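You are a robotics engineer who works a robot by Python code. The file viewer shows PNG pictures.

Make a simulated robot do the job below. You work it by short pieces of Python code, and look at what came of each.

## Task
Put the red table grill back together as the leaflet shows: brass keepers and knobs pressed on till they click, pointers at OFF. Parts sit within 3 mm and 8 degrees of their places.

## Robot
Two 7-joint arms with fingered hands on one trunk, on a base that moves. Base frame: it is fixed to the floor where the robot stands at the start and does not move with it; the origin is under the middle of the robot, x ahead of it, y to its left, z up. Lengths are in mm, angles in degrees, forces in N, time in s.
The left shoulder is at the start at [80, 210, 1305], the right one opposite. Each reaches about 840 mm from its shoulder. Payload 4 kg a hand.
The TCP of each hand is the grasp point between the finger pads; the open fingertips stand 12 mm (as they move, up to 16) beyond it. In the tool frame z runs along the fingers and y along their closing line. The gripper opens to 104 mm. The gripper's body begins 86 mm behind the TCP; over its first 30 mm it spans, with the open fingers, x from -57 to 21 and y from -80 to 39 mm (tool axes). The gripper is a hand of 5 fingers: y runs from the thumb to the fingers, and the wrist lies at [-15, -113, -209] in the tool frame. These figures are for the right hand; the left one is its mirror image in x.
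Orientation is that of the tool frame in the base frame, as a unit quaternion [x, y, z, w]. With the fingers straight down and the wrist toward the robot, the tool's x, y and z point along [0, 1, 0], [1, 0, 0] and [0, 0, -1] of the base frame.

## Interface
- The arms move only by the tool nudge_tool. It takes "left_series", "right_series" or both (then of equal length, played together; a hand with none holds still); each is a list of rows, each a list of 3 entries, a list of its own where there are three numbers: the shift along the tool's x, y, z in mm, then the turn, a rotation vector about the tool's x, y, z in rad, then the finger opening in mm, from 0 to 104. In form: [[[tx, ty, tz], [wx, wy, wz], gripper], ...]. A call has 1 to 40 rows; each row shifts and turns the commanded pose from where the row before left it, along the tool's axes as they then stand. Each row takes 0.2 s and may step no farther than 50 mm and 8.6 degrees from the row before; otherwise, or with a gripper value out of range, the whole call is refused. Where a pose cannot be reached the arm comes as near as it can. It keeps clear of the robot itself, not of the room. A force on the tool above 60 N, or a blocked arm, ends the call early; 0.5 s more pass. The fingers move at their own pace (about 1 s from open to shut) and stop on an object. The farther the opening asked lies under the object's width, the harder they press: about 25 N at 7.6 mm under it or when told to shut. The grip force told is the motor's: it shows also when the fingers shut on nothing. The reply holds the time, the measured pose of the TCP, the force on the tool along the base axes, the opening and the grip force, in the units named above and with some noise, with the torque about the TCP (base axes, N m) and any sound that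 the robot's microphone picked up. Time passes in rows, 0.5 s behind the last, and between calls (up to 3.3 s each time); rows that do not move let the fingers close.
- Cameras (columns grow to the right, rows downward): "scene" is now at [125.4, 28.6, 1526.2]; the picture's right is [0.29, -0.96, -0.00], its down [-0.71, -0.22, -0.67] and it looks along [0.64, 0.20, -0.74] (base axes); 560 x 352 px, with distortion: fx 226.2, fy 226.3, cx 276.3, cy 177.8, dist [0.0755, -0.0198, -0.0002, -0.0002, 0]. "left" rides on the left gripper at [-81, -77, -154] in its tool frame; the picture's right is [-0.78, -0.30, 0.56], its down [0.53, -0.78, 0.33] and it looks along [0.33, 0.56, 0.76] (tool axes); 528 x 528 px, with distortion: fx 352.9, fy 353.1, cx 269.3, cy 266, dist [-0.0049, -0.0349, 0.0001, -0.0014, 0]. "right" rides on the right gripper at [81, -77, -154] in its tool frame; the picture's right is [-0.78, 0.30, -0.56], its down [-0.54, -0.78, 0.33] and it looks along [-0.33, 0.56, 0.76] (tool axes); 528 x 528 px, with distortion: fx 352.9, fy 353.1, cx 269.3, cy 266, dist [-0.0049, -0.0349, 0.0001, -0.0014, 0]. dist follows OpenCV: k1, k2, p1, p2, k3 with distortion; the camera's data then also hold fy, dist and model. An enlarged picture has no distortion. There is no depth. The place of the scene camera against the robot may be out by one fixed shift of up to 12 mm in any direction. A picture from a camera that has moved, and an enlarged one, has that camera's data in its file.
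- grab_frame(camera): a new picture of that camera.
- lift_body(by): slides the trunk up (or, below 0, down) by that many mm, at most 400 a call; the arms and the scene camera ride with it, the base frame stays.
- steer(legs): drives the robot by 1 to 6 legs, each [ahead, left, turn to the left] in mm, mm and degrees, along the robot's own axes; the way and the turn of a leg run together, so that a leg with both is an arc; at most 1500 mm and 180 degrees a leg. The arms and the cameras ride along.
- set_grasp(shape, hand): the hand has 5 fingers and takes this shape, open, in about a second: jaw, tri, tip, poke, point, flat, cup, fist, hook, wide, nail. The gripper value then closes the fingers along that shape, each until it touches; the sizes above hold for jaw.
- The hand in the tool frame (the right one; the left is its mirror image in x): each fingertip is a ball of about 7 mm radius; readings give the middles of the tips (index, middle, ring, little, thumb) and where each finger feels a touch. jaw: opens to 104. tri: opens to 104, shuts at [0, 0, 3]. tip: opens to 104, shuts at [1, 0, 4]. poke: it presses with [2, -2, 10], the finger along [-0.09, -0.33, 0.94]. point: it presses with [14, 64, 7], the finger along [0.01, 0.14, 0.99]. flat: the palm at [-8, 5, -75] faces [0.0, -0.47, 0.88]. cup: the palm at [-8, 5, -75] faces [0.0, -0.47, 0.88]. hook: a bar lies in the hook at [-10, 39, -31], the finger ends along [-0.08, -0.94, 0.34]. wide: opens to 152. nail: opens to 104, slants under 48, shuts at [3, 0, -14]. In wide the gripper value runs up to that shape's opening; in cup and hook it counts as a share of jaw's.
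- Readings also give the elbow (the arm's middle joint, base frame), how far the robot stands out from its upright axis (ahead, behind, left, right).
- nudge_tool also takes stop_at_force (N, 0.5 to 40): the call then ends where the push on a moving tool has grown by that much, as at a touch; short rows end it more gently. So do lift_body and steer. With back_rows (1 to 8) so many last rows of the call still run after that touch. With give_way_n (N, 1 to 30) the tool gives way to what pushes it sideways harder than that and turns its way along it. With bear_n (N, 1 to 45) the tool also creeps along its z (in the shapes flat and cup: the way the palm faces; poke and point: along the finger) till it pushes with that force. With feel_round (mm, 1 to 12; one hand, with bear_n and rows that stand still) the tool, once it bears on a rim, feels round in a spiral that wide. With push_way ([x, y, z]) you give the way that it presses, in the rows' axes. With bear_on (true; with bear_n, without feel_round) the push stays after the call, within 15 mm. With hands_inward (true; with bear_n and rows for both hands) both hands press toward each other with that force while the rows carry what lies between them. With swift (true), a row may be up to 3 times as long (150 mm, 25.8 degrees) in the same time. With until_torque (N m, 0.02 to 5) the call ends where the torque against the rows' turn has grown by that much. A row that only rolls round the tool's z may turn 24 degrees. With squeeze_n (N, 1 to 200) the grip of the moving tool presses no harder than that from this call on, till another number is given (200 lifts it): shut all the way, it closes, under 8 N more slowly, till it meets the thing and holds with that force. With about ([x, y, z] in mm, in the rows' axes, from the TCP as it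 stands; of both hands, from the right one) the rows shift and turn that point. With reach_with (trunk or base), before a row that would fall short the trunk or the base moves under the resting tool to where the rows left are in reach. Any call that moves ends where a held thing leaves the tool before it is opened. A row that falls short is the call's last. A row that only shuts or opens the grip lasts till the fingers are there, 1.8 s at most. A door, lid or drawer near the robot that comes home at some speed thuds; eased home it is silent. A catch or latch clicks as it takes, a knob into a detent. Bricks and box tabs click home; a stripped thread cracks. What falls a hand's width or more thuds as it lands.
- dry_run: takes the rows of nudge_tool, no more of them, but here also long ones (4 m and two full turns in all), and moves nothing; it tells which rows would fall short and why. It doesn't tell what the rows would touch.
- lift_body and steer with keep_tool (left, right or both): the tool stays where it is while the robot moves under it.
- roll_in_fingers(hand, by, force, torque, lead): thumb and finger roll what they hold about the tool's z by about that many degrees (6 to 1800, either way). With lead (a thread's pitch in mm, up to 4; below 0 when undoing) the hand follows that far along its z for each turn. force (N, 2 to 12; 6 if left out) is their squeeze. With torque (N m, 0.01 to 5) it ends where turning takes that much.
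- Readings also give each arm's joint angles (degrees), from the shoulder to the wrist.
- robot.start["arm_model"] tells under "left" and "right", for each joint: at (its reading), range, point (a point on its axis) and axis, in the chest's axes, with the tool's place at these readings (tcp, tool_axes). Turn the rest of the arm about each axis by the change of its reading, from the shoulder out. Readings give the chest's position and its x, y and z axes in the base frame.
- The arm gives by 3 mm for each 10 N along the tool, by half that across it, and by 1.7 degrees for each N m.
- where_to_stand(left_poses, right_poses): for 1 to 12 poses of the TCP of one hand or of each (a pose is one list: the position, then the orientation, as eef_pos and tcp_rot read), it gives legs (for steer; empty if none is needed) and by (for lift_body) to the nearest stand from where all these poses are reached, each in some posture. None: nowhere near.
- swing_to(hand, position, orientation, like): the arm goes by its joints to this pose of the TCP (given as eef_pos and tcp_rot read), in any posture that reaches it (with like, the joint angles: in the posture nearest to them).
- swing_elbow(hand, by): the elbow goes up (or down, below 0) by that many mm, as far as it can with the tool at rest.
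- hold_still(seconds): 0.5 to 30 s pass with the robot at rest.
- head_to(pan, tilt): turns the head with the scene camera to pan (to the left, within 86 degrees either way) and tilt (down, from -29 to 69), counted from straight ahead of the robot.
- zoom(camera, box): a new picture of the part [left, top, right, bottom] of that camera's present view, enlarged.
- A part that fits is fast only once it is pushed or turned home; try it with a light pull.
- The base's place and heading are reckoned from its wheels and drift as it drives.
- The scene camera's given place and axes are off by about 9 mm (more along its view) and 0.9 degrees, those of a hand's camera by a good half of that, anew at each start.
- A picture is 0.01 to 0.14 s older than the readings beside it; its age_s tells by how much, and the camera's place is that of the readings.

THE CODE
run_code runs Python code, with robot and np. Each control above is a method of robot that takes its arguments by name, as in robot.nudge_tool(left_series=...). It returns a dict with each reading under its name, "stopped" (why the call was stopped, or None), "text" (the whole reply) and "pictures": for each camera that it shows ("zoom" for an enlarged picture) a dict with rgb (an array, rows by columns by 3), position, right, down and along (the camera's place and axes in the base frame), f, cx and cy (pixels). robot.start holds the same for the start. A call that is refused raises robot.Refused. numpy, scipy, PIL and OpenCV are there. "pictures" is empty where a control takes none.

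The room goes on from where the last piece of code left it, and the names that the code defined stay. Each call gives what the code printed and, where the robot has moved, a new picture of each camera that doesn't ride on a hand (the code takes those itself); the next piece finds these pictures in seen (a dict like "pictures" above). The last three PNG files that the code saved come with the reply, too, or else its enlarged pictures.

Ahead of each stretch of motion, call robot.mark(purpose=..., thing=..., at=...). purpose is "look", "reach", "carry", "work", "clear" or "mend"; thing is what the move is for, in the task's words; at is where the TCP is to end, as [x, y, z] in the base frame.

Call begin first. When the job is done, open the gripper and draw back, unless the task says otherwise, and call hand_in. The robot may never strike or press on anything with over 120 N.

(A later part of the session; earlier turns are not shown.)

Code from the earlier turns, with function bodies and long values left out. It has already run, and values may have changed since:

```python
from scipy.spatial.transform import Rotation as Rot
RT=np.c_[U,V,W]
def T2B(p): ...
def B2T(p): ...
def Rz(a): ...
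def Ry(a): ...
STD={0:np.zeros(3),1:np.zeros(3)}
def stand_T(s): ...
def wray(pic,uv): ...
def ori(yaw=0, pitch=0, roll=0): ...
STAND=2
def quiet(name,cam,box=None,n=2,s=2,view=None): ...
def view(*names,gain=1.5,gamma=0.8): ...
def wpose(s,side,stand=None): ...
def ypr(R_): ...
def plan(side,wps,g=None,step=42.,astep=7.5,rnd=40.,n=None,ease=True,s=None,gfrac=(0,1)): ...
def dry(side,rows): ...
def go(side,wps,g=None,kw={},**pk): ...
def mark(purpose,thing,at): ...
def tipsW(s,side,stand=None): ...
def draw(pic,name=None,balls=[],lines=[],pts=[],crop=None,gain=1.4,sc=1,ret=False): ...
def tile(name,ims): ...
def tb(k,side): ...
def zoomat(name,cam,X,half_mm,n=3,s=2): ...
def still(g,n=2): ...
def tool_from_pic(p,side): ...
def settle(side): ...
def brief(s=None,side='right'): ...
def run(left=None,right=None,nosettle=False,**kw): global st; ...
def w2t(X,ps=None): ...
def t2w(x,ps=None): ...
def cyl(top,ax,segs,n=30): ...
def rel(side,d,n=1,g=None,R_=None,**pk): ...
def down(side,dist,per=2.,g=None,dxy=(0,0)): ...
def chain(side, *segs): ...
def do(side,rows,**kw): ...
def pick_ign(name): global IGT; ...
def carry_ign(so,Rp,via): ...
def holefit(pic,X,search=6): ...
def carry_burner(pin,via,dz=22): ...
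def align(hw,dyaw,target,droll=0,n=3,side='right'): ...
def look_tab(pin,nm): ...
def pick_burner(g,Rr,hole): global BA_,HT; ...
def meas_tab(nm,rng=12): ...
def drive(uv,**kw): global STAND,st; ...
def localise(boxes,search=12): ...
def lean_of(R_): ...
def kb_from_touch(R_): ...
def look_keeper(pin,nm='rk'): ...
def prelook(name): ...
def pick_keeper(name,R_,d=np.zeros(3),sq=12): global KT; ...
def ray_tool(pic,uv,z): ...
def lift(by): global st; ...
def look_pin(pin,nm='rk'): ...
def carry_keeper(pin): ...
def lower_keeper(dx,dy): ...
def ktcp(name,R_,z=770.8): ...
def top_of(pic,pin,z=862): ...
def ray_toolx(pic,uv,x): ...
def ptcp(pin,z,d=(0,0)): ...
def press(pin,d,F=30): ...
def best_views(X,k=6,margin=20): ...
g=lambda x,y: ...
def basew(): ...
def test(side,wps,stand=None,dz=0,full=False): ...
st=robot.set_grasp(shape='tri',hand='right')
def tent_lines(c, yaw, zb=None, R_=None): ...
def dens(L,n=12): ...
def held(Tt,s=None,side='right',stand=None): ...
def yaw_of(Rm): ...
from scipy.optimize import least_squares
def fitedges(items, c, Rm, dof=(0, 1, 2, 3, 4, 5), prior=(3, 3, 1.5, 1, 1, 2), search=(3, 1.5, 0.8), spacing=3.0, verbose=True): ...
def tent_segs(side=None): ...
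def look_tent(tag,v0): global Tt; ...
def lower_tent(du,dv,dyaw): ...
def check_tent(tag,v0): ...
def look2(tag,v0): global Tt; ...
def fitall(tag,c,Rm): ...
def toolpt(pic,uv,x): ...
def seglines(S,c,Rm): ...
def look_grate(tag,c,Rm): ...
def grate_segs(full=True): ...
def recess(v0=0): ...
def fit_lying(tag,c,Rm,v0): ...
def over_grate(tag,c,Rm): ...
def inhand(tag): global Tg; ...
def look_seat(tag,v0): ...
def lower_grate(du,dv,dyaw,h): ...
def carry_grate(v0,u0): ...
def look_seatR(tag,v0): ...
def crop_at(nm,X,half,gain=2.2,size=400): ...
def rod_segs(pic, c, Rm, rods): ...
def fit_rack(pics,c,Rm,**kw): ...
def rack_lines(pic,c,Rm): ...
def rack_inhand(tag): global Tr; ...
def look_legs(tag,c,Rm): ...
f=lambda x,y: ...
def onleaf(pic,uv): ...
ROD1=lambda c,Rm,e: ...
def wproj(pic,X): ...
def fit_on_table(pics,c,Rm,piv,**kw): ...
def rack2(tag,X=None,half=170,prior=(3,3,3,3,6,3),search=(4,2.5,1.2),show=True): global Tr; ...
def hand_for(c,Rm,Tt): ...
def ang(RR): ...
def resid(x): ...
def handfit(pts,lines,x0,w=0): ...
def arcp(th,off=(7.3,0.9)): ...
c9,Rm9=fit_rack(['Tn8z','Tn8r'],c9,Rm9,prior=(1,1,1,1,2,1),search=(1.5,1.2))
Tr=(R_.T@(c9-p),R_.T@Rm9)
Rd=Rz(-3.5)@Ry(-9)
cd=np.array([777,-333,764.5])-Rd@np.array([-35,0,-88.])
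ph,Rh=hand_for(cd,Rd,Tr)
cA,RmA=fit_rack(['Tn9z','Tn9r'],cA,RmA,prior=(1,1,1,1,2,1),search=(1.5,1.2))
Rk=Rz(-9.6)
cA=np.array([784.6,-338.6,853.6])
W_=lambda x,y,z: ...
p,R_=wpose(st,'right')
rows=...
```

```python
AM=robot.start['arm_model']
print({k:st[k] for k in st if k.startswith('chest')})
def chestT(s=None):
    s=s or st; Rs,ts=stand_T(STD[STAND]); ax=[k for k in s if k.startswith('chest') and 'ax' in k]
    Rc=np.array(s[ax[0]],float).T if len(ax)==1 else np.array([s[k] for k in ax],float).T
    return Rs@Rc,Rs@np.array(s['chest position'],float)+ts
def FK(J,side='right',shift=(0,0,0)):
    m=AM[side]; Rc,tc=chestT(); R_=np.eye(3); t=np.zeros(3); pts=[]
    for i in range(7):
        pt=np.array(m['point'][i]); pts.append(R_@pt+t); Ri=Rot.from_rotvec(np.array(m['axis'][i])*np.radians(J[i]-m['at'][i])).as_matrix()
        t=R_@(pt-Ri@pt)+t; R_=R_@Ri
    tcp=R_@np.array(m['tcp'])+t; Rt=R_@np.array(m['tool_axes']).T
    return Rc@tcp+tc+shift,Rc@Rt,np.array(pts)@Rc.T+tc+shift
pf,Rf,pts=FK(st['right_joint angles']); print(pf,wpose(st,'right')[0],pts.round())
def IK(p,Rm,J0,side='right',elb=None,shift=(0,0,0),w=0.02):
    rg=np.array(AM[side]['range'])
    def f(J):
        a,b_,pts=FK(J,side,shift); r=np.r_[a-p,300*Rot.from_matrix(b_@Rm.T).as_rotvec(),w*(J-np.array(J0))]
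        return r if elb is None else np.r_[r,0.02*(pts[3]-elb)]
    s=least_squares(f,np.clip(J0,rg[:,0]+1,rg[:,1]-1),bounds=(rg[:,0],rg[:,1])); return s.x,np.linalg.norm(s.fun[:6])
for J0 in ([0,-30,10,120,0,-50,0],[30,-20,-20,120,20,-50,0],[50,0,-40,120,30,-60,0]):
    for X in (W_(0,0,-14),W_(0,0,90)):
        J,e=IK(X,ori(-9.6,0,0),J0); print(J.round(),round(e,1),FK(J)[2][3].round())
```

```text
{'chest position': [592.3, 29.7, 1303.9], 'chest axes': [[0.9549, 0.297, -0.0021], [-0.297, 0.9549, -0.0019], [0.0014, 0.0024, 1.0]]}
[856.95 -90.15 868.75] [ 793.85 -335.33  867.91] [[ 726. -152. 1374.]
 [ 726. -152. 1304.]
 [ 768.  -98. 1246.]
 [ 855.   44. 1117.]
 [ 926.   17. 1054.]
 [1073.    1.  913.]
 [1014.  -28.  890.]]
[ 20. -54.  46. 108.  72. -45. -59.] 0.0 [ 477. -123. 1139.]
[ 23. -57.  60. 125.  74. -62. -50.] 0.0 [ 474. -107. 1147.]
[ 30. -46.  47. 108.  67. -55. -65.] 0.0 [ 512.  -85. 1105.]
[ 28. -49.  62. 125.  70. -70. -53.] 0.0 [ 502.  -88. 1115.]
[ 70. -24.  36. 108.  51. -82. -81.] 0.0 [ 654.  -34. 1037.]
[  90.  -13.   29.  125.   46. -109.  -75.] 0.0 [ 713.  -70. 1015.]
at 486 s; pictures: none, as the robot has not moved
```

```python
def chestT(s=None):
    s=s or st; Rs,ts=stand_T(STD[STAND]); o=B2T(np.zeros(3)); M=np.array([B2T(e)-o for e in np.eye(3)]).T
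    return Rs@M@np.array(s['chest axes'],float).T,Rs@B2T(np.array(s['chest position'],float))+ts
pf,Rf,pts=FK(st['right_joint angles']); print(pf,wpose(st,'right')[0],pts.round())
for J0 in ([0,-30,10,120,0,-50,0],[-30,-20,20,120,-20,-50,0],[30,-20,-20,120,20,-50,0],[50,0,-40,120,30,-60,0]):
    for X in (W_(0,0,-14),W_(0,0,90)):
        J,e=IK(X,ori(-9.6,0,0),J0); print(J.round(),round(e,1),FK(J)[2][3].round())
```

```text
[ 792.74 -335.29  868.75] [ 793.85 -335.33  867.91] [[ 650. -357. 1374.]
 [ 650. -357. 1304.]
 [ 706. -317. 1246.]
 [ 830. -207. 1117.]
 [ 890. -253. 1054.]
 [1026. -311.  913.]
 [ 961. -322.  890.]]
[ 13. -57.  -7. 122. -10. -28.   5.] 0.0 [ 393. -298. 1159.]
[ 10. -65. -10. 143. -14. -41.   8.] 0.0 [ 374. -308. 1196.]
[  0. -56.  -6. 122. -22. -31.  26.] 0.0 [ 389. -356. 1154.]
[ -6. -63.  -8. 143. -24. -46.  29.] 0.0 [ 376. -390. 1184.]
[ 23. -58.  -7. 122.   2. -27. -13.] 0.0 [ 404. -254. 1164.]
[ 16. -66. -11. 143. -10. -40.  -0.] 0.0 [ 378. -281. 1200.]
[ 29. -59.  -8. 122.   9. -28. -24.] 0.0 [ 414. -230. 1167.]
[ 16. -66. -11. 143. -10. -40.  -0.] 0.1 [ 378. -281. 1200.]
at 486 s; pictures: none, as the robot has not moved
```

```python
J=np.array(st['right_joint angles'],float)
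path=[(W_(14,3,13),wpose(st,'right')[1]),(W_(48,2,20),ori(-8,-86,0)),(W_(60,0,60),ori(-9,-72,0)),(W_(70,0,120),ori(-9.6,-60,0))]
for X,Rm in path:
    J,e=IK(X,Rm,J); print(J.round(),round(e,1),FK(J)[2][3].round())
JA=J
for XB,pit in ((W_(75,0,110),-8),(W_(40,0,100),-4)):
    JB,e=IK(XB,ori(-9.6,pit,0),[-10,-45,10,135,-25,-60,25]); print('B',XB.round(),JB.round(),round(e,1),FK(JB)[2][3].round())
    for t in np.linspace(0,1,9):
        a,b_,pts=FK(JA+(JB-JA)*t); tips=np.array([[0,-60,10],[0,60,10],[-50,20,-30]])@b_.T+a
        print(round(t,2),a.round(),np.round(ypr(b_)),'low',tips[:,2].min().round(),'elbow',pts[3].round())
```

```text
[ -33.   49.  114.   40. -107. -111.  -25.] 0.0 [ 836. -215. 1115.]
[-34.  59. 114.  64. -95. -99. -30.] 0.0 [ 856. -196. 1156.]
[-42.  66. 111.  85. -89. -95. -39.] 0.0 [ 843. -157. 1190.]
[-49.  74. 105. 101. -88. -95. -46.] 0.0 [ 828. -128. 1226.]
B [ 859. -351.  964.] [-13. -23.   8. 139.  -4. -88.  15.] 0.0 [ 515. -385. 1037.]
0.0 [ 854. -350.  974.] [-10. -60.  -0.] low 917.0 elbow [ 828. -128. 1226.]
0.12 [ 875. -434.  975.] [-36. -44. -18.] low 926.0 elbow [ 827. -159. 1163.]
0.25 [ 893. -504.  994.] [-45. -27. -22.] low 958.0 elbow [ 812. -198. 1107.]
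0.38 [ 913. -548. 1021.] [-46. -11. -23.] low 1000.0 elbow [ 784. -241. 1062.]
0.5 [ 932. -562. 1042.] [-42.   0. -23.] low 1032.0 elbow [ 743. -283. 1028.]
0.62 [ 946. -544. 1044.] [-34.   6. -22.] low 1029.0 elbow [ 692. -321. 1009.]
0.75 [ 944. -498. 1025.] [-25.   6. -19.] low 1009.0 elbow [ 635. -352. 1004.]
0.88 [ 916. -432.  992.] [-17.   1. -12.] low 981.0 elbow [ 574. -373. 1014.]
1.0 [ 859. -351.  964.] [-10.  -8.  -0.] low 945.0 elbow [ 515. -385. 1037.]
B [ 824. -345.  954.] [-14. -42.   2. 143. -11. -70.  23.] 0.0 [ 441. -408. 1095.]
0.0 [ 854. -350.  974.] [-10. -60.  -0.] low 917.0 elbow [ 828. -128. 1226.]
0.12 [ 868. -454.  974.] [-40. -42. -23.] low 927.0 elbow [ 822. -163. 1152.]
0.25 [ 882. -538. 1001.] [-49. -21. -30.] low 971.0 elbow [ 798. -208. 1089.]
0.38 [ 901. -589. 1037.] [-48.  -3. -33.] low 1026.0 elbow [ 758. -258. 1042.]
0.5 [ 924. -598. 1062.] [-40.  10. -34.] low 1043.0 elbow [ 703. -307. 1013.]
0.62 [ 941. -571. 1059.] [-29.  15. -33.] low 1035.0 elbow [ 638. -349. 1004.]
0.75 [ 935. -514. 1026.] [-19.  14. -28.] low 1003.0 elbow [ 568. -381. 1016.]
0.88 [ 895. -436.  982.] [-13.   7. -17.] low 965.0 elbow [ 500. -401. 1047.]
1.0 [ 824. -345.  954.] [-10.  -4.  -0.] low 939.0 elbow [ 441. -408. 1095.]
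at 486 s; pictures: none, as the robot has not moved
```

```python
p,R_=wpose(st,'right')
rows=chain('right',([(W_(14,3,13),R_)],dict(g=76,n=2)),([(W_(48,2,20),ori(-8,-86,0)),(W_(62,0,42),ori(-9.6,-50,0)),(W_(75,0,62),ori(-9.6,-22,0))],dict(g=96,step=25,astep=6.5,rnd=10,gfrac=(0,0.2))))
print(len(rows),dry('right',rows))
do('right',rows); print(st['right_fingertips'])
st=robot.swing_elbow(hand='right',by=-200); settle('right'); brief()
quiet('To0r','right',None,n=3); zoomat('To0z','scene',cA,190,n=4)
draw('To0z','a',lines=rack_lines('To0z',cA,Rk),gain=2.0); draw('To0r','b',lines=rack_lines('To0r',cA,Rk),gain=1.2)
```

```text
18 every row is in reach
t=491.0 stop= | right W=[ 857.9 -351.3  914.6] ypr=[ -9.7 -22.5  -0.2] F=[ 0.3 -0.1 -0.1] tq=[ 0.    0.   -0.02] w=96.5 gf=0.1 J=[-69, 71, 127, 126, -38, -67, -64] elb=[ 741.  -82. 1221.]
[[8.7, 55.0, 3.5], [-8.5, 55.5, 3.3], [-24.5, -7.4, -54.8], [-36.4, -7.8, -62.2], [-0.5, -56.3, 3.0]]
t=492.7 stop= | right W=[ 857.6 -351.5  914.5] ypr=[ -9.8 -22.4  -0.2] F=[ 0.2  0.4 -0.2] tq=[ 0.01 -0.01  0.01] w=96.5 gf=0.0 J=[-105, 31, 125, 126, -20, -92, -22] elb=[ 593. -200. 1056.]
   + right hand out of reach, approached as far as the arm can : row 1
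at 493 s; pictures: scene, a.png, b.png
```

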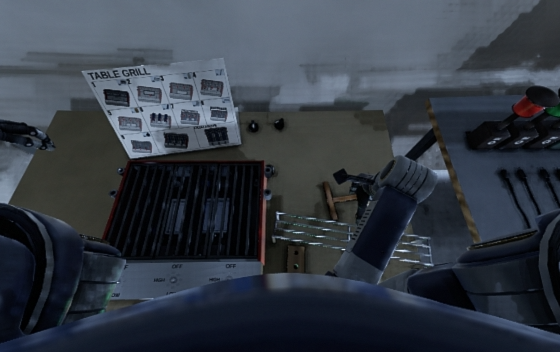

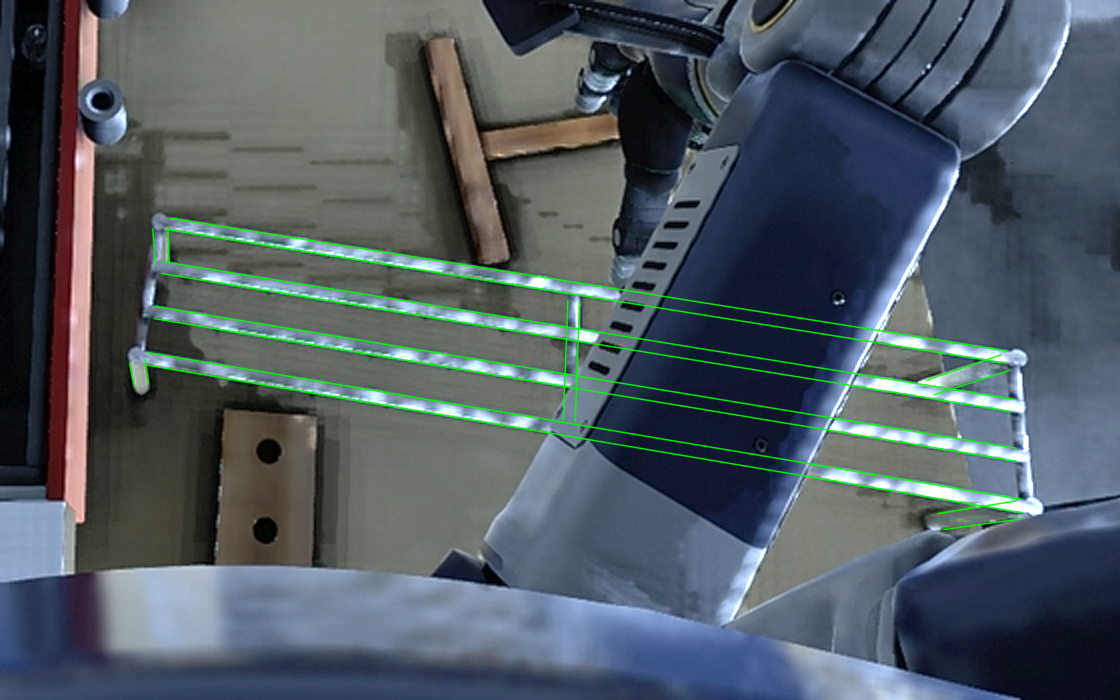

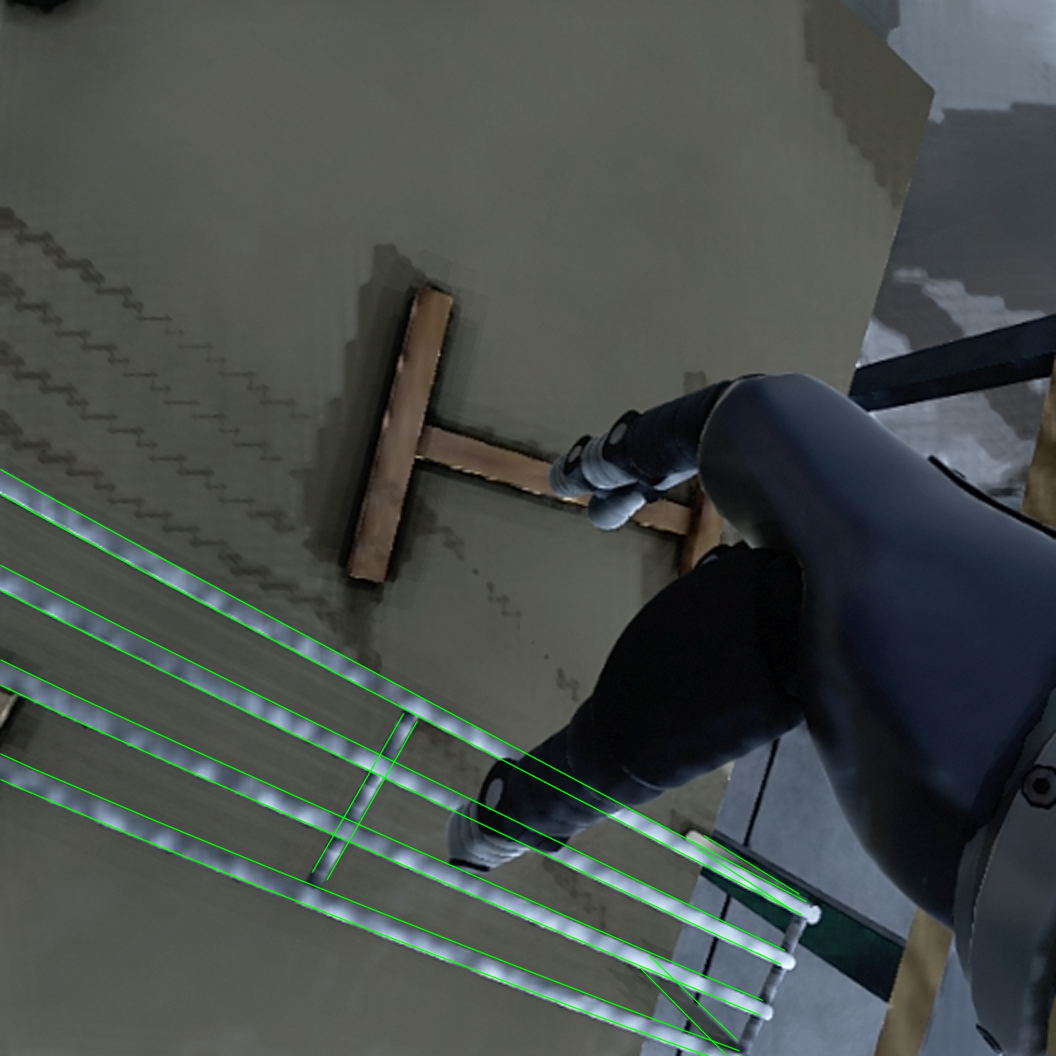

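```python
JA=np.array(st['right_joint angles'],float)
for XB,pit,J0 in ((W_(30,0,75),-6,[0,-45,0,135,-5,-60,5]),(W_(75,0,75),-15,[0,-20,0,130,0,-85,10]),(W_(10,0,70),0,[0,-55,-5,135,-15,-40,15])):
    JB,e=IK(XB,ori(-9.6,pit,0),J0); print('B',XB.round(),JB.round(),round(e,1),FK(JB)[2][3].round())
    for t in np.linspace(0,1,9):
        a,b_,pts=FK(JA+(JB-JA)*t); tips=np.array([[0,-60,10],[0,60,10],[-50,20,-30]])@b_.T+a
        print(round(t,2),a.round(),np.round(ypr(b_)),'low',tips[:,2].min().round(),'elbow',pts[3].round())
```

```text
B [ 814. -344.  929.] [  3. -44.  -7. 139. -11. -64.  12.] 0.0 [ 425. -348. 1104.]
0.0 [ 854. -352.  916.] [-10. -22.  -0.] low 884.0 elbow [ 589. -203. 1055.]
0.12 [ 926. -403.  967.] [-14.  -7.  -5.] low 950.0 elbow [ 626. -241. 1030.]
0.25 [ 965. -446. 1015.] [-15.   5. -11.] low 1000.0 elbow [ 642. -291. 1013.]
0.38 [ 978. -474. 1045.] [-13.  12. -17.] low 1023.0 elbow [ 635. -341. 1006.]
0.5 [ 973. -485. 1048.] [-10.  14. -22.] low 1024.0 elbow [ 607. -382. 1009.]
0.62 [ 950. -481. 1026.] [ -7.  12. -24.] low 1004.0 elbow [ 563. -406. 1021.]
0.75 [ 910. -459.  987.] [ -6.   7. -21.] low 971.0 elbow [ 512. -409. 1042.]
0.88 [ 860. -414.  949.] [ -7.   0. -13.] low 939.0 elbow [ 463. -388. 1070.]
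1.0 [ 814. -344.  929.] [-10.  -6.   0.] low 912.0 elbow [ 425. -348. 1104.]
B [ 859. -351.  929.] [ -1. -19.  -0. 131.  -4. -90.  10.] 0.0 [ 531. -360. 1029.]
0.0 [ 854. -352.  916.] [-10. -22.  -0.] low 884.0 elbow [ 589. -203. 1055.]
0.12 [ 914. -374.  955.] [-12. -12.  -1.] low 933.0 elbow [ 625. -226. 1037.]
0.25 [ 951. -397.  989.] [-14.  -4.  -2.] low 975.0 elbow [ 647. -259. 1022.]
0.38 [ 969. -415. 1011.] [-14.   1.  -5.] low 1000.0 elbow [ 655. -295. 1012.]
0.5 [ 970. -426. 1017.] [-13.   3.  -8.] low 1004.0 elbow [ 647. -330. 1007.]
0.62 [ 958. -427. 1006.] [-12.   2.  -9.] low 994.0 elbow [ 627. -357. 1006.]
0.75 [ 933. -417.  982.] [-11.  -2.  -9.] low 969.0 elbow [ 598. -372. 1010.]
0.88 [ 898. -393.  953.] [-10.  -8.  -6.] low 934.0 elbow [ 564. -374. 1017.]
1.0 [ 859. -351.  929.] [-10. -15.   0.] low 903.0 elbow [ 531. -360. 1029.]
B [ 794. -340.  924.] [  3. -59.  -9. 138. -18. -44.  17.] 0.0 [ 381. -345. 1166.]
0.0 [ 854. -352.  916.] [-10. -22.  -0.] low 884.0 elbow [ 589. -203. 1055.]
0.12 [ 934. -420.  973.] [-15.  -4.  -8.] low 959.0 elbow [ 626. -250. 1026.]
0.25 [ 975. -474. 1030.] [-15.  10. -16.] low 1010.0 elbow [ 638. -309. 1010.]
0.38 [ 989. -505. 1065.] [-12.  19. -25.] low 1037.0 elbow [ 622. -366. 1006.]
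0.5 [ 982. -514. 1066.] [ -6.  21. -31.] low 1037.0 elbow [ 583. -411. 1017.]
0.62 [ 954. -506. 1036.] [ -2.  17. -33.] low 1010.0 elbow [ 528. -432. 1040.]
0.75 [ 906. -478.  987.] [ -1.  12. -27.] low 966.0 elbow [ 468. -427. 1074.]
0.88 [ 846. -423.  942.] [ -3.   6. -16.] low 926.0 elbow [ 416. -396. 1117.]
1.0 [ 794. -340.  924.] [-10.   0.   0.] low 914.0 elbow [ 381. -345. 1166.]
at 493 s; pictures: none, as the robot has not moved
```

```python
def toB(X,Rm):
    Rs,ts=stand_T(STD[STAND]); return T2B(Rs.T@(np.array(X,float)-ts)).round(2).tolist(), Rot.from_matrix(RT@Rs.T@Rm).as_quat().tolist()
pos,qq=toB(W_(22,0,70),ori(-9.6,-5,0))
st=robot.swing_to(hand='right',position=pos,orientation=qq,like=[0,-47,-6,139,-12,-60,14]); settle('right'); brief()
quiet('To1r','right',None,n=3)
cB,RmB=fit_rack(['To0z','To0r','To1r','Tn9r'],cA,Rk,prior=(2,2,2,.3,.3,1),search=(2.5,1.8,1.2)); print(cB,ang(RmB))
draw('To1r','b',lines=rack_lines('To1r',cB,RmB),balls=tb('To1r','right'),gain=1.2)
```

```text
t=497.5 stop= | right W=[ 806.6 -342.9  923.8] ypr=[-9.8 -5.1 -0.1] F=[0.  0.8 0.2] tq=[0.   0.   0.01] w=96.5 gf=0.1 J=[1, -49, -7, 139, -13, -59, 15] elb=[ 415. -358. 1121.]
fit [-0.23  0.1   0.37 -0.02  0.12 -0.14] n 3275 med 0.16
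[ 784.37 -338.5   853.97] [-9.7 -0.  -0.1]
at 497 s; pictures: scene, b.png
```

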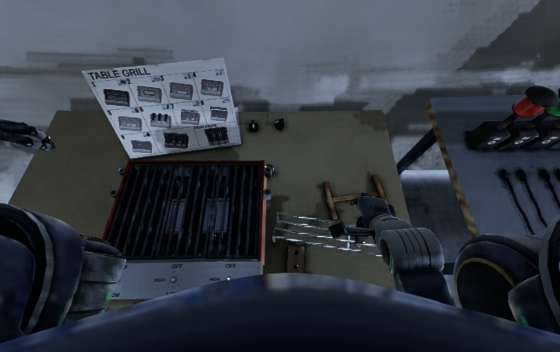

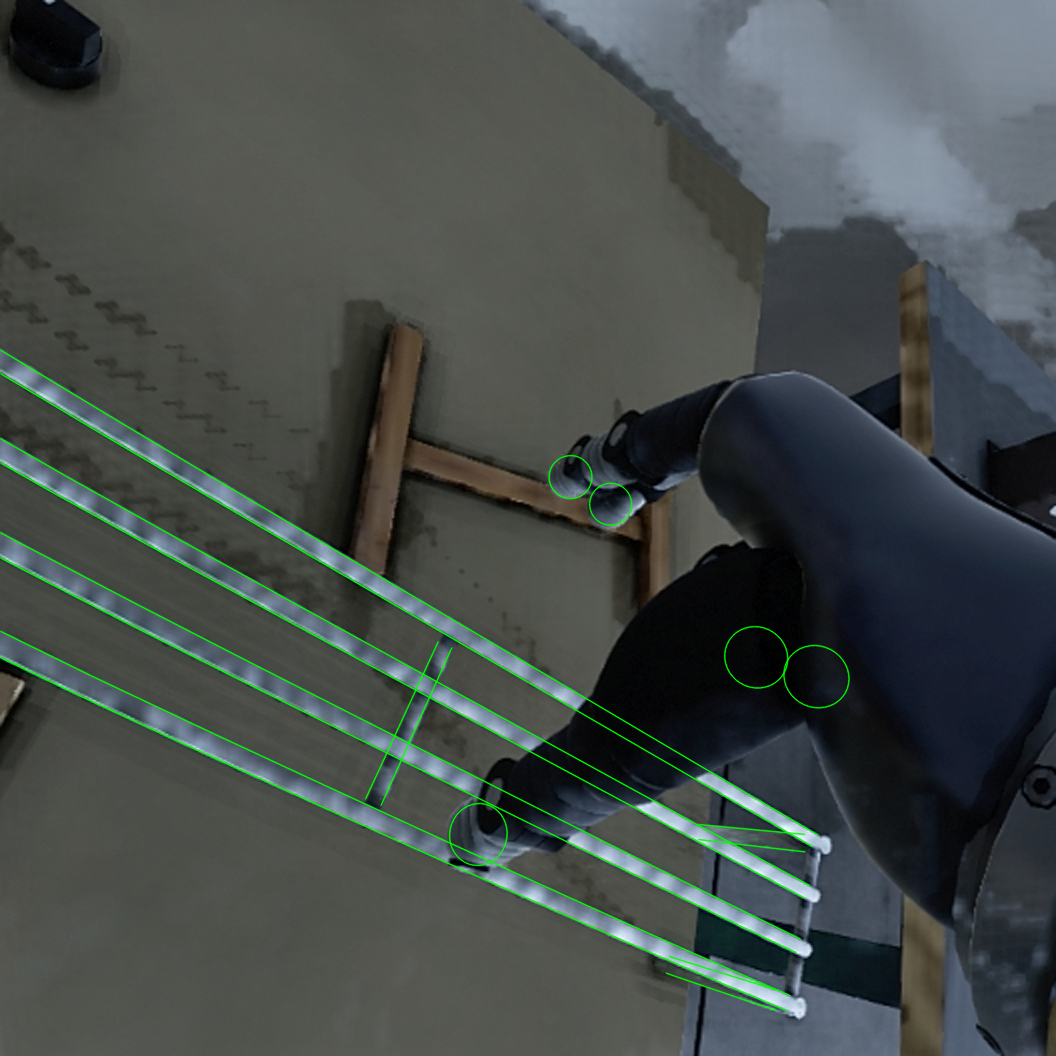

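```python
p,R_=wpose(st,'right')
for nm,uv,x in [('iDIP',(575,458),16),('iPIP',(617,433),17),('tIP',(495,790),8)]:
    o,v=wray('To1r',uv); ot=R_.T@(o-p); vt=R_.T@v; t=(x-ot[0])/vt[0]; print(nm,(ot+t*vt).round(1))
Rk=Rz(-9.7); cA=cB.copy(); Rg=ori(-9.7,0,0)
go('right',[(W_(0.5,0,22),Rg),(W_(0.5,0,-12.5),Rg)],g=92,step=20,rnd=12)
print(((tipsW(st,'right')-cA)@Rk).round(1).tolist(),st['right_touch'])
```

```text
iDIP [ 16.   49.4 -11.2]
iPIP [ 17.   45.1 -33.9]
tIP [  8.  -49.9 -14.6]
t=498.9 stop= | right W=[ 785.3 -338.4  842. ] ypr=[-9.5 -0.1 -0.1] F=[-0.2 -0.4  0.8] tq=[-0.   -0.04  0.  ] w=92.3 gf=0.1 J=[4, -57, -7, 122, -20, -30, 21] elb=[ 392. -344. 1158.]
Traceback (most recent call last):
  File "code244", line 6, in <module>
    print(((tipsW(st,'right')-cA)@Rk).round(1).tolist(),st['right_touch'])
                                                        ~~^^^^^^^^^^^^^^^
KeyError: 'right_touch'
at 499 s; pictures: scene
```

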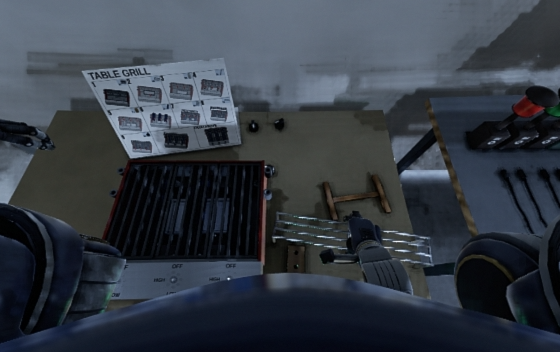

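```python
run(right=still(78,1)+still(0,3),squeeze_n=20)
print(st['right_fingertips'],st.get('right_touch'))
print(((tipsW(st,'right')-cA)@Rk).round(1).tolist())
quiet('To2r','right',None,n=3); zoomat('To2z','scene',cA,70,n=4)
p,R_=wpose(st,'right')
draw('To2r','b',lines=rack_lines('To2r',cA,Rk),balls=tb('To2r','right'),gain=1.6,crop=(350,330,800,900),sc=2); view('To2z',gain=2.2)
```

```text
t=501.8 stop= | right W=[ 784.4 -337.4  841.4] ypr=[-9.6 -0.2  0. ] F=[ 0.2  0.1 -0.2] tq=[-0.01 -0.06 -0.01] w=56.9 gf=20.2 J=[4, -56, -7, 122, -20, -30, 21] elb=[ 391. -344. 1155.]
   + right_touch : [[9.5, 37.7, -11.0], [-9.6, 38.1, -10.4], None, None, [-0.2, -37.0, -11.1]]
[[7.8, 37.2, 3.8], [-9.3, 29.2, 2.6], [-24.6, -7.0, -63.3], [-36.2, -6.9, -68.7], [0.1, -39.5, 3.4]] [[9.5, 37.7, -11.0], [-9.6, 38.1, -10.4], None, None, [-0.2, -37.0, -11.1]]
[[37.0, 9.0, -16.5], [29.0, -8.2, -15.3], [-6.9, -23.6, 50.8], [-6.8, -35.2, 56.2], [-39.7, 1.1, -15.8]]
at 502 s; pictures: scene, b.png, To2z.png
```

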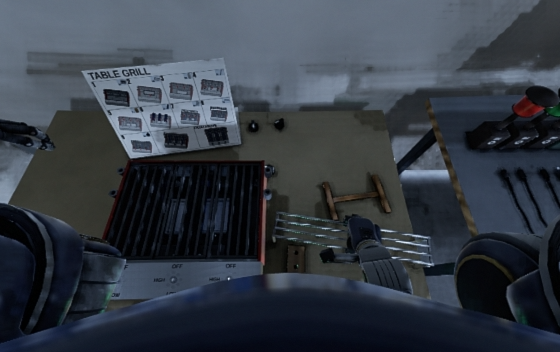

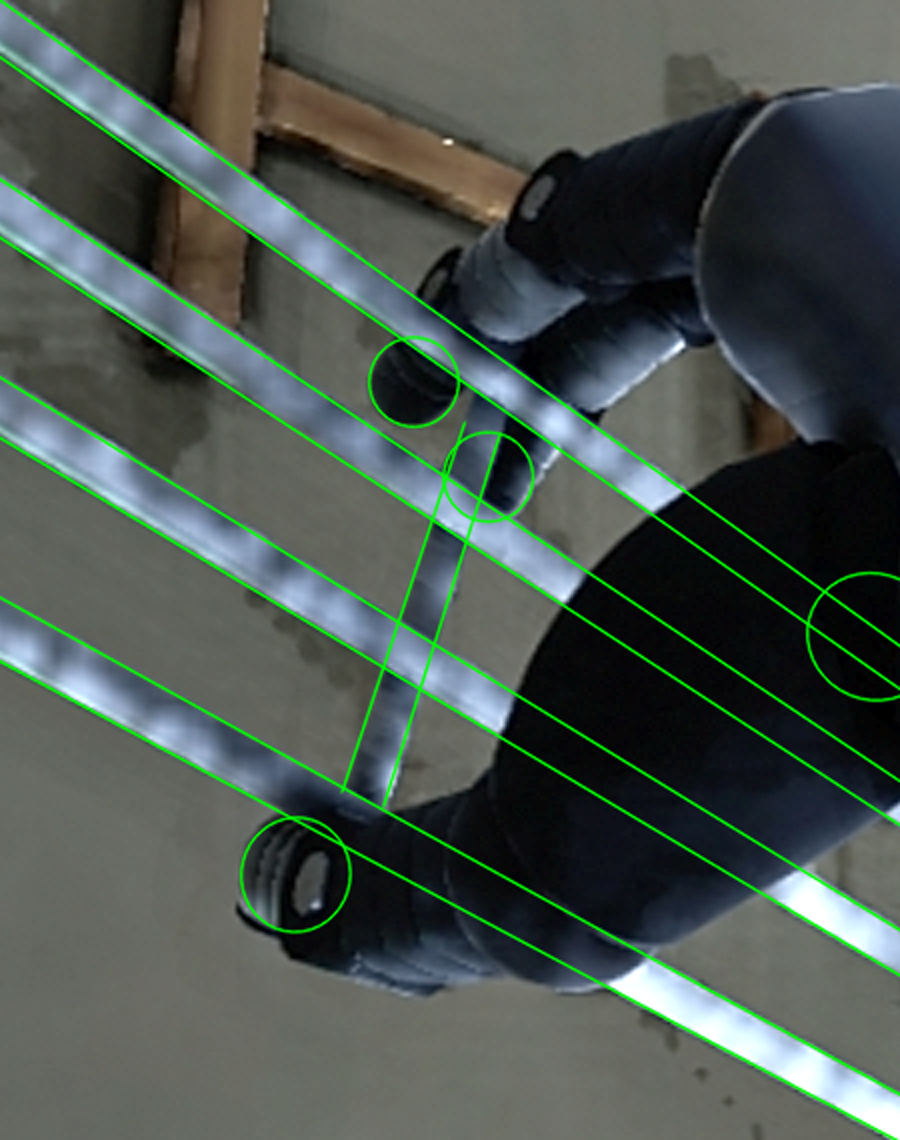

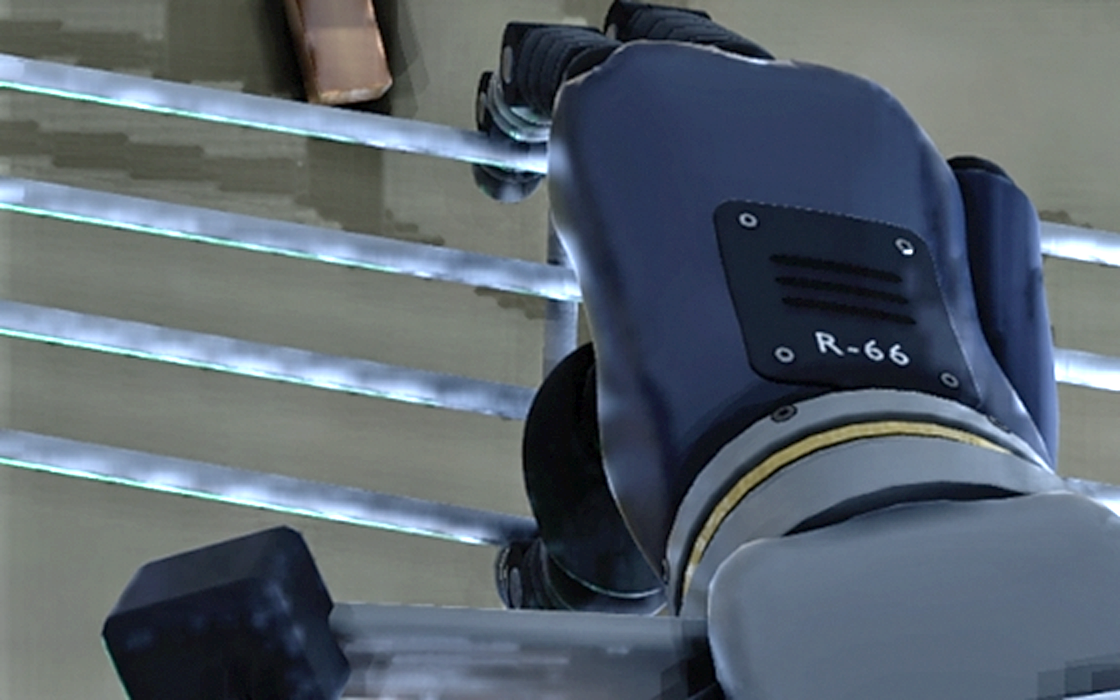

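```python
p,R_=wpose(st,'right'); cS,RS=fit_rack(['To2r','To2z'],cA,Rk,dof=(0,1,5),prior=(2,2,2,.3,.3,1),search=(2,1.2)); Tr=(R_.T@(cS-p),R_.T@RS); print(Tr[0])
hov=hand_for([930.9,107.7,1025],Rz(-0.34),Tr)
mark('carry','warming rack',hov[0])
print(test('right',[(np.array([870,-352,925.]),ori(-6,0,0)),(np.array([955,-350,1030.]),ori(-2,0,0)),(np.array([940,-100,1030.]),ori(-1,0,0)),hov,(hov[0]-[0,0,60],hov[1])]))
go('right',[(p+[1,-2,30],R_),(np.array([870,-353,922.]),ori(-6,0,0)),(np.array([955,-351,1030.]),ori(-2,0,0))],step=18,rnd=20)
print(st['right_fingertips'],st.get('right_touch'))
cC,RmC,Tn=rack2('To3',half=150,prior=(2,2,2,3,3,3))
```

```text
fit [ 0.12 -0.45  0.    0.    0.   -0.17] n 746 med 0.11
[ -1.51   0.33 -12.54]
every row is in reach
t=506.3 stop= | right W=[ 956.6 -350.9 1029.7] ypr=[-2.   0.2 -0.1] F=[ 0.  -0.5 -4. ] tq=[ 0.04  0.02 -0.01] w=55.6 gf=20.4 J=[-4, 4, 5, 134, -1, -100, 0] elb=[ 653. -356. 1004.]
   + right_touch : [[8.8, 39.2, -11.3], [-8.3, 38.6, -11.2], None, None, [-0.5, -37.3, -11.0]]
[[7.8, 37.2, 3.8], [-9.1, 28.7, 4.1], [-24.7, -4.0, -65.7], [-36.9, -6.9, -70.5], [-1.1, -37.9, 2.7]] [[8.8, 39.2, -11.3], [-8.3, 38.6, -11.2], None, None, [-0.5, -37.3, -11.0]]
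fit [-0.27  0.39  1.33 -0.35  0.6   0.51] n 1022 med 0.1
centre [ 956.6 -352.1 1043.5] long axis yaw/seesaw [-1.79 -0.47] turn from upright -0.1
in-hand change [ 0.4 -0.3 -1.3] [ 0.6 -0.4 -0.5] tips [[37.3, 8.9, -17.4], [28.7, -8.0, -17.9], [-37.8, 0.3, -16.8]]
at 506 s; pictures: scene, a.png, b.png
```

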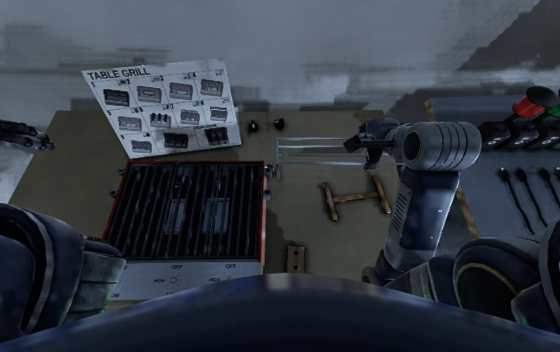

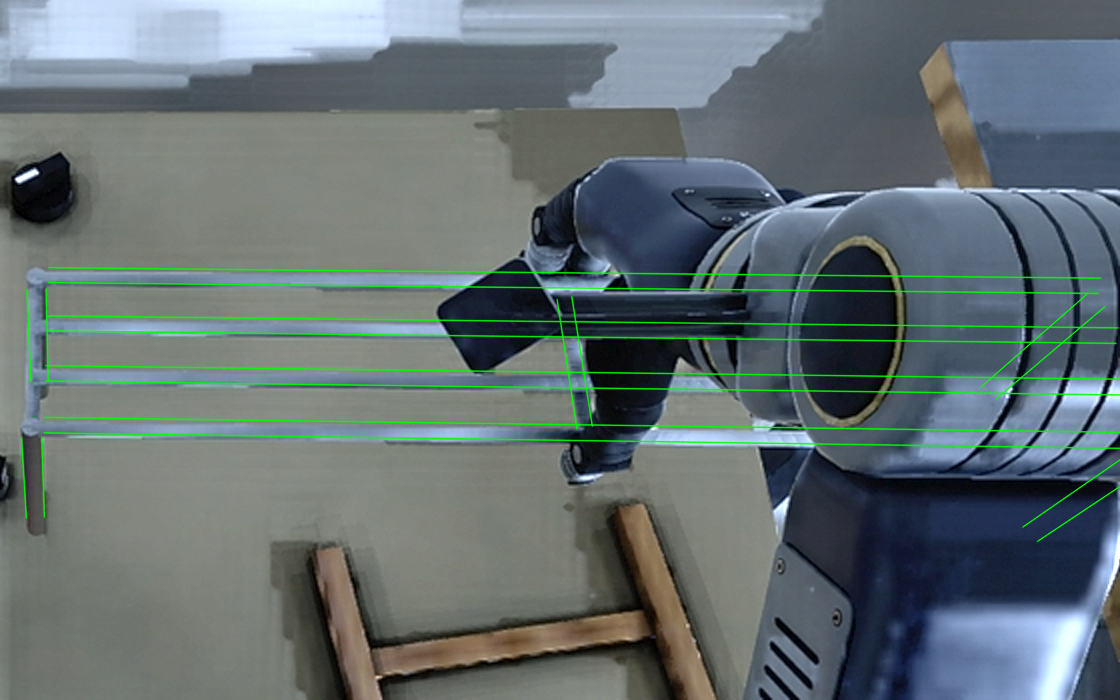

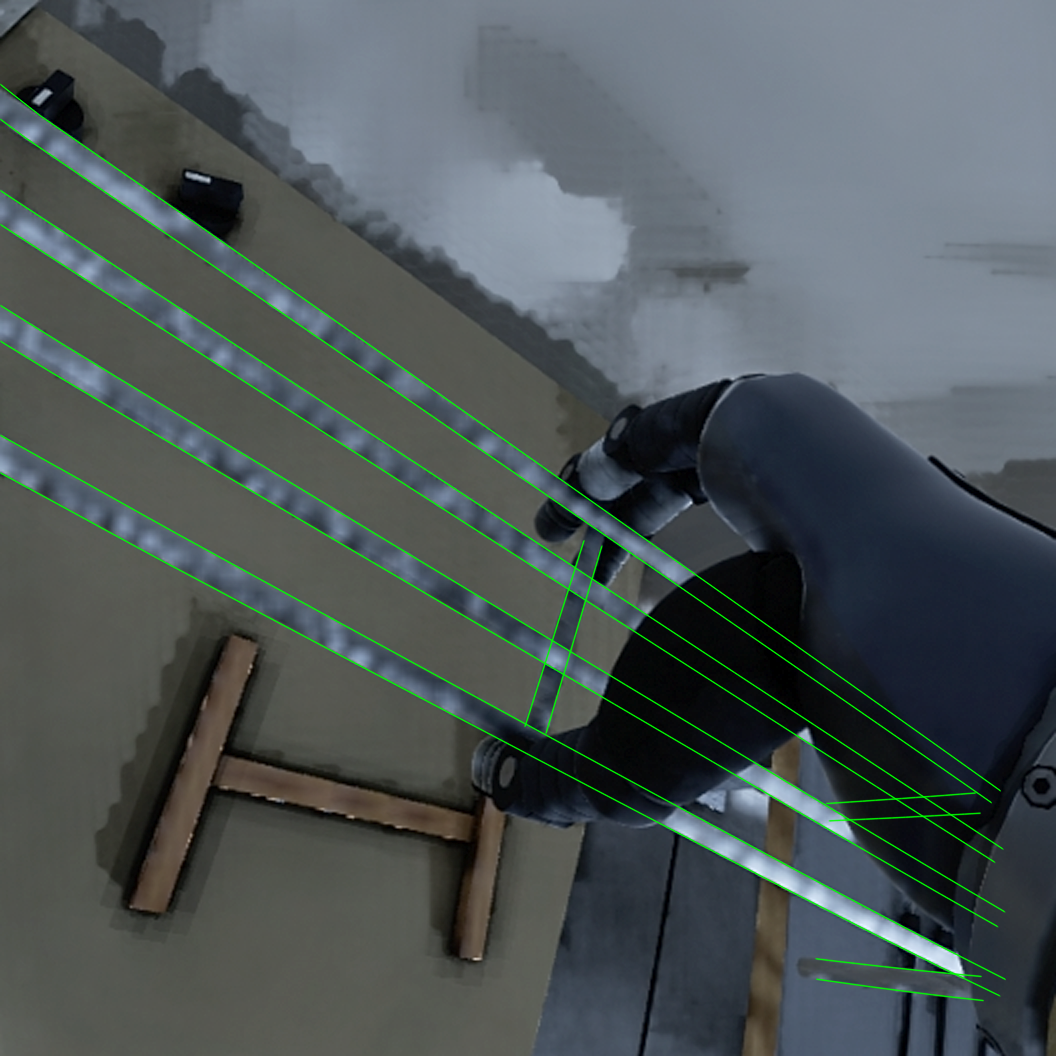

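```python
Tr=Tn; hov=hand_for([930.9,107.7,1026],Rz(-0.34),Tr); p,R_=wpose(st,'right')
J=np.array(st['right_joint angles'],float)
def segd(a,b_,X):
    t=np.clip((X-a)@(b_-a)/((b_-a)@(b_-a)),0,1); return np.linalg.norm(a+np.outer(t,b_-a)-X,axis=1).min()
RP=np.array([(x,y,z) for x in (-35,35) for y in np.linspace(-214,214,15) for z in (0,)]+[(x,y,-90) for x in (-35,35) for y in (-214,214)],float)
for t in np.linspace(0,1,11):
    X=p+(hov[0]+[0,0,15]-p)*t; J,e=IK(X,hov[1],J); pts=FK(J)[2]; Xr=RP+X+[0,0,13]
    print(X.round(),J.round(),round(e,1),'elbow',pts[3].round(),'gap',round(min(segd(pts[1],pts[3],Xr),segd(pts[3],pts[5],Xr))))
print(dry('right',plan('right',[(np.array([938,40,1030.]),hov[1]),hov],step=22)))
```

```text
[ 957. -351. 1030.] [  -3.    5.    5.  132.    1. -100.   -1.] 0.0 elbow [ 652. -356. 1005.] gap 186
[ 954. -305. 1029.] [ -10.    5.   -1.  132.   -7. -100.    8.] 0.0 elbow [ 653. -357. 1005.] gap 184
[ 951. -259. 1029.] [ -17.    7.   -7.  130.  -14. -102.   18.] 0.0 elbow [ 664. -356. 1005.] gap 181
[ 949. -213. 1029.] [ -24.   10.  -12.  126.  -19. -104.   27.] 0.0 elbow [ 682. -348. 1007.] gap 174
[ 946. -167. 1029.] [ -30.   15.  -16.  121.  -23. -106.   35.] 0.0 elbow [ 703. -333. 1011.] gap 166
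[ 944. -121. 1028.] [ -35.   20.  -18.  114.  -24. -108.   42.] 0.0 elbow [ 723. -313. 1018.] gap 157
[ 941.  -75. 1028.] [ -40.   26.  -20.  106.  -24. -109.   48.] 0.0 elbow [ 740. -289. 1028.] gap 148
[ 939.  -29. 1028.] [ -46.   32.  -20.   98.  -24. -109.   53.] 0.0 elbow [ 753. -261. 1040.] gap 142
[ 936.   17. 1028.] [ -50.   38.  -20.   88.  -23. -107.   59.] 0.0 elbow [ 762. -232. 1057.] gap 137
[ 934.   63. 1027.] [ -55.   44.  -20.   77.  -22. -105.   63.] 0.0 elbow [ 766. -202. 1077.] gap 139
[ 931.  109. 1027.] [ -60.   51.  -19.   64.  -21. -101.   68.] 0.0 elbow [ 766. -171. 1101.] gap 149
every row is in reach
at 506 s; pictures: scene
```

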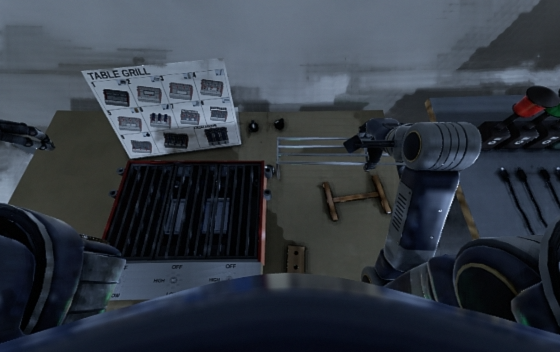

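```python
go('right',[(np.array([943,-110,1029.]),hov[1])],step=24)
pts=FK(st['right_joint angles'])[2]; c,Rm=held(Tr); gap=min(segd(pts[1],pts[3],RP+c),segd(pts[3],pts[5],RP+c)); print('gap',gap,st['right_fingertips'])
if gap>115 and st['right_contact_force'][2]<-2.5:
    go('right',[(hov[0]+[1,-20,14],hov[1]),hov],step=24,rnd=12)
    print(st['right_fingertips'],st.get('right_touch'))
    cD,RmD=rack_inhand('To4'); look_legs('To4',cD,RmD)
```

```text
t=509.2 stop= | right W=[ 940.6 -111.2 1029.1] ypr=[-0.8  0.5  0.5] F=[ 0.6  0.5 -2.9] tq=[-0.01 -0.02  0.02] w=55.4 gf=20.4 J=[-36, 21, -20, 113, -25, -109, 44] elb=[ 730. -307. 1019.]
   + right_touch : [[8.9, 39.4, -11.7], [-8.6, 38.9, -11.0], None, None, [-1.0, -37.2, -10.6]]
gap 154.27708622090927 [[7.8, 37.2, 3.8], [-9.1, 28.7, 4.1], [-24.7, -4.0, -65.7], [-36.9, -6.9, -70.5], [-0.3, -38.0, 2.7]]
t=512.4 stop= | right W=[ 929.3  109.8 1013. ] ypr=[-0.4  0.2  0.5] F=[-0.2  0.3 -3.9] tq=[ 0.01 -0.01 -0.04] w=55.0 gf=19.6 J=[-59, 49, -20, 65, -21, -100, 69] elb=[ 767. -174. 1094.]
   + right_touch : [[9.0, 38.6, -11.1], [-8.4, 39.2, -10.6], None, None, [-0.4, -37.0, -10.9]]
[[7.8, 37.2, 3.8], [-9.2, 29.5, 3.1], [-24.7, -4.0, -65.7], [-36.9, -6.9, -70.5], [-0.3, -38.0, 2.7]] [[9.0, 38.6, -11.1], [-8.4, 39.2, -10.6], None, None, [-0.4, -37.0, -10.9]]
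fit [ 0.18  0.49  0.11 -0.81 -0.12 -0.31] n 675 med 0.08
[ 929.45  109.01 1026.93] -0.4433079431471452 [ 0.   -0.76]
[ -0.65   0.23 -13.97] tips in rack frame [[37.0, 8.9, -17.4], [29.3, -8.2, -17.1], [-38.2, 0.7, -16.8]]
at 512 s; pictures: scene, a.png, b.png
```

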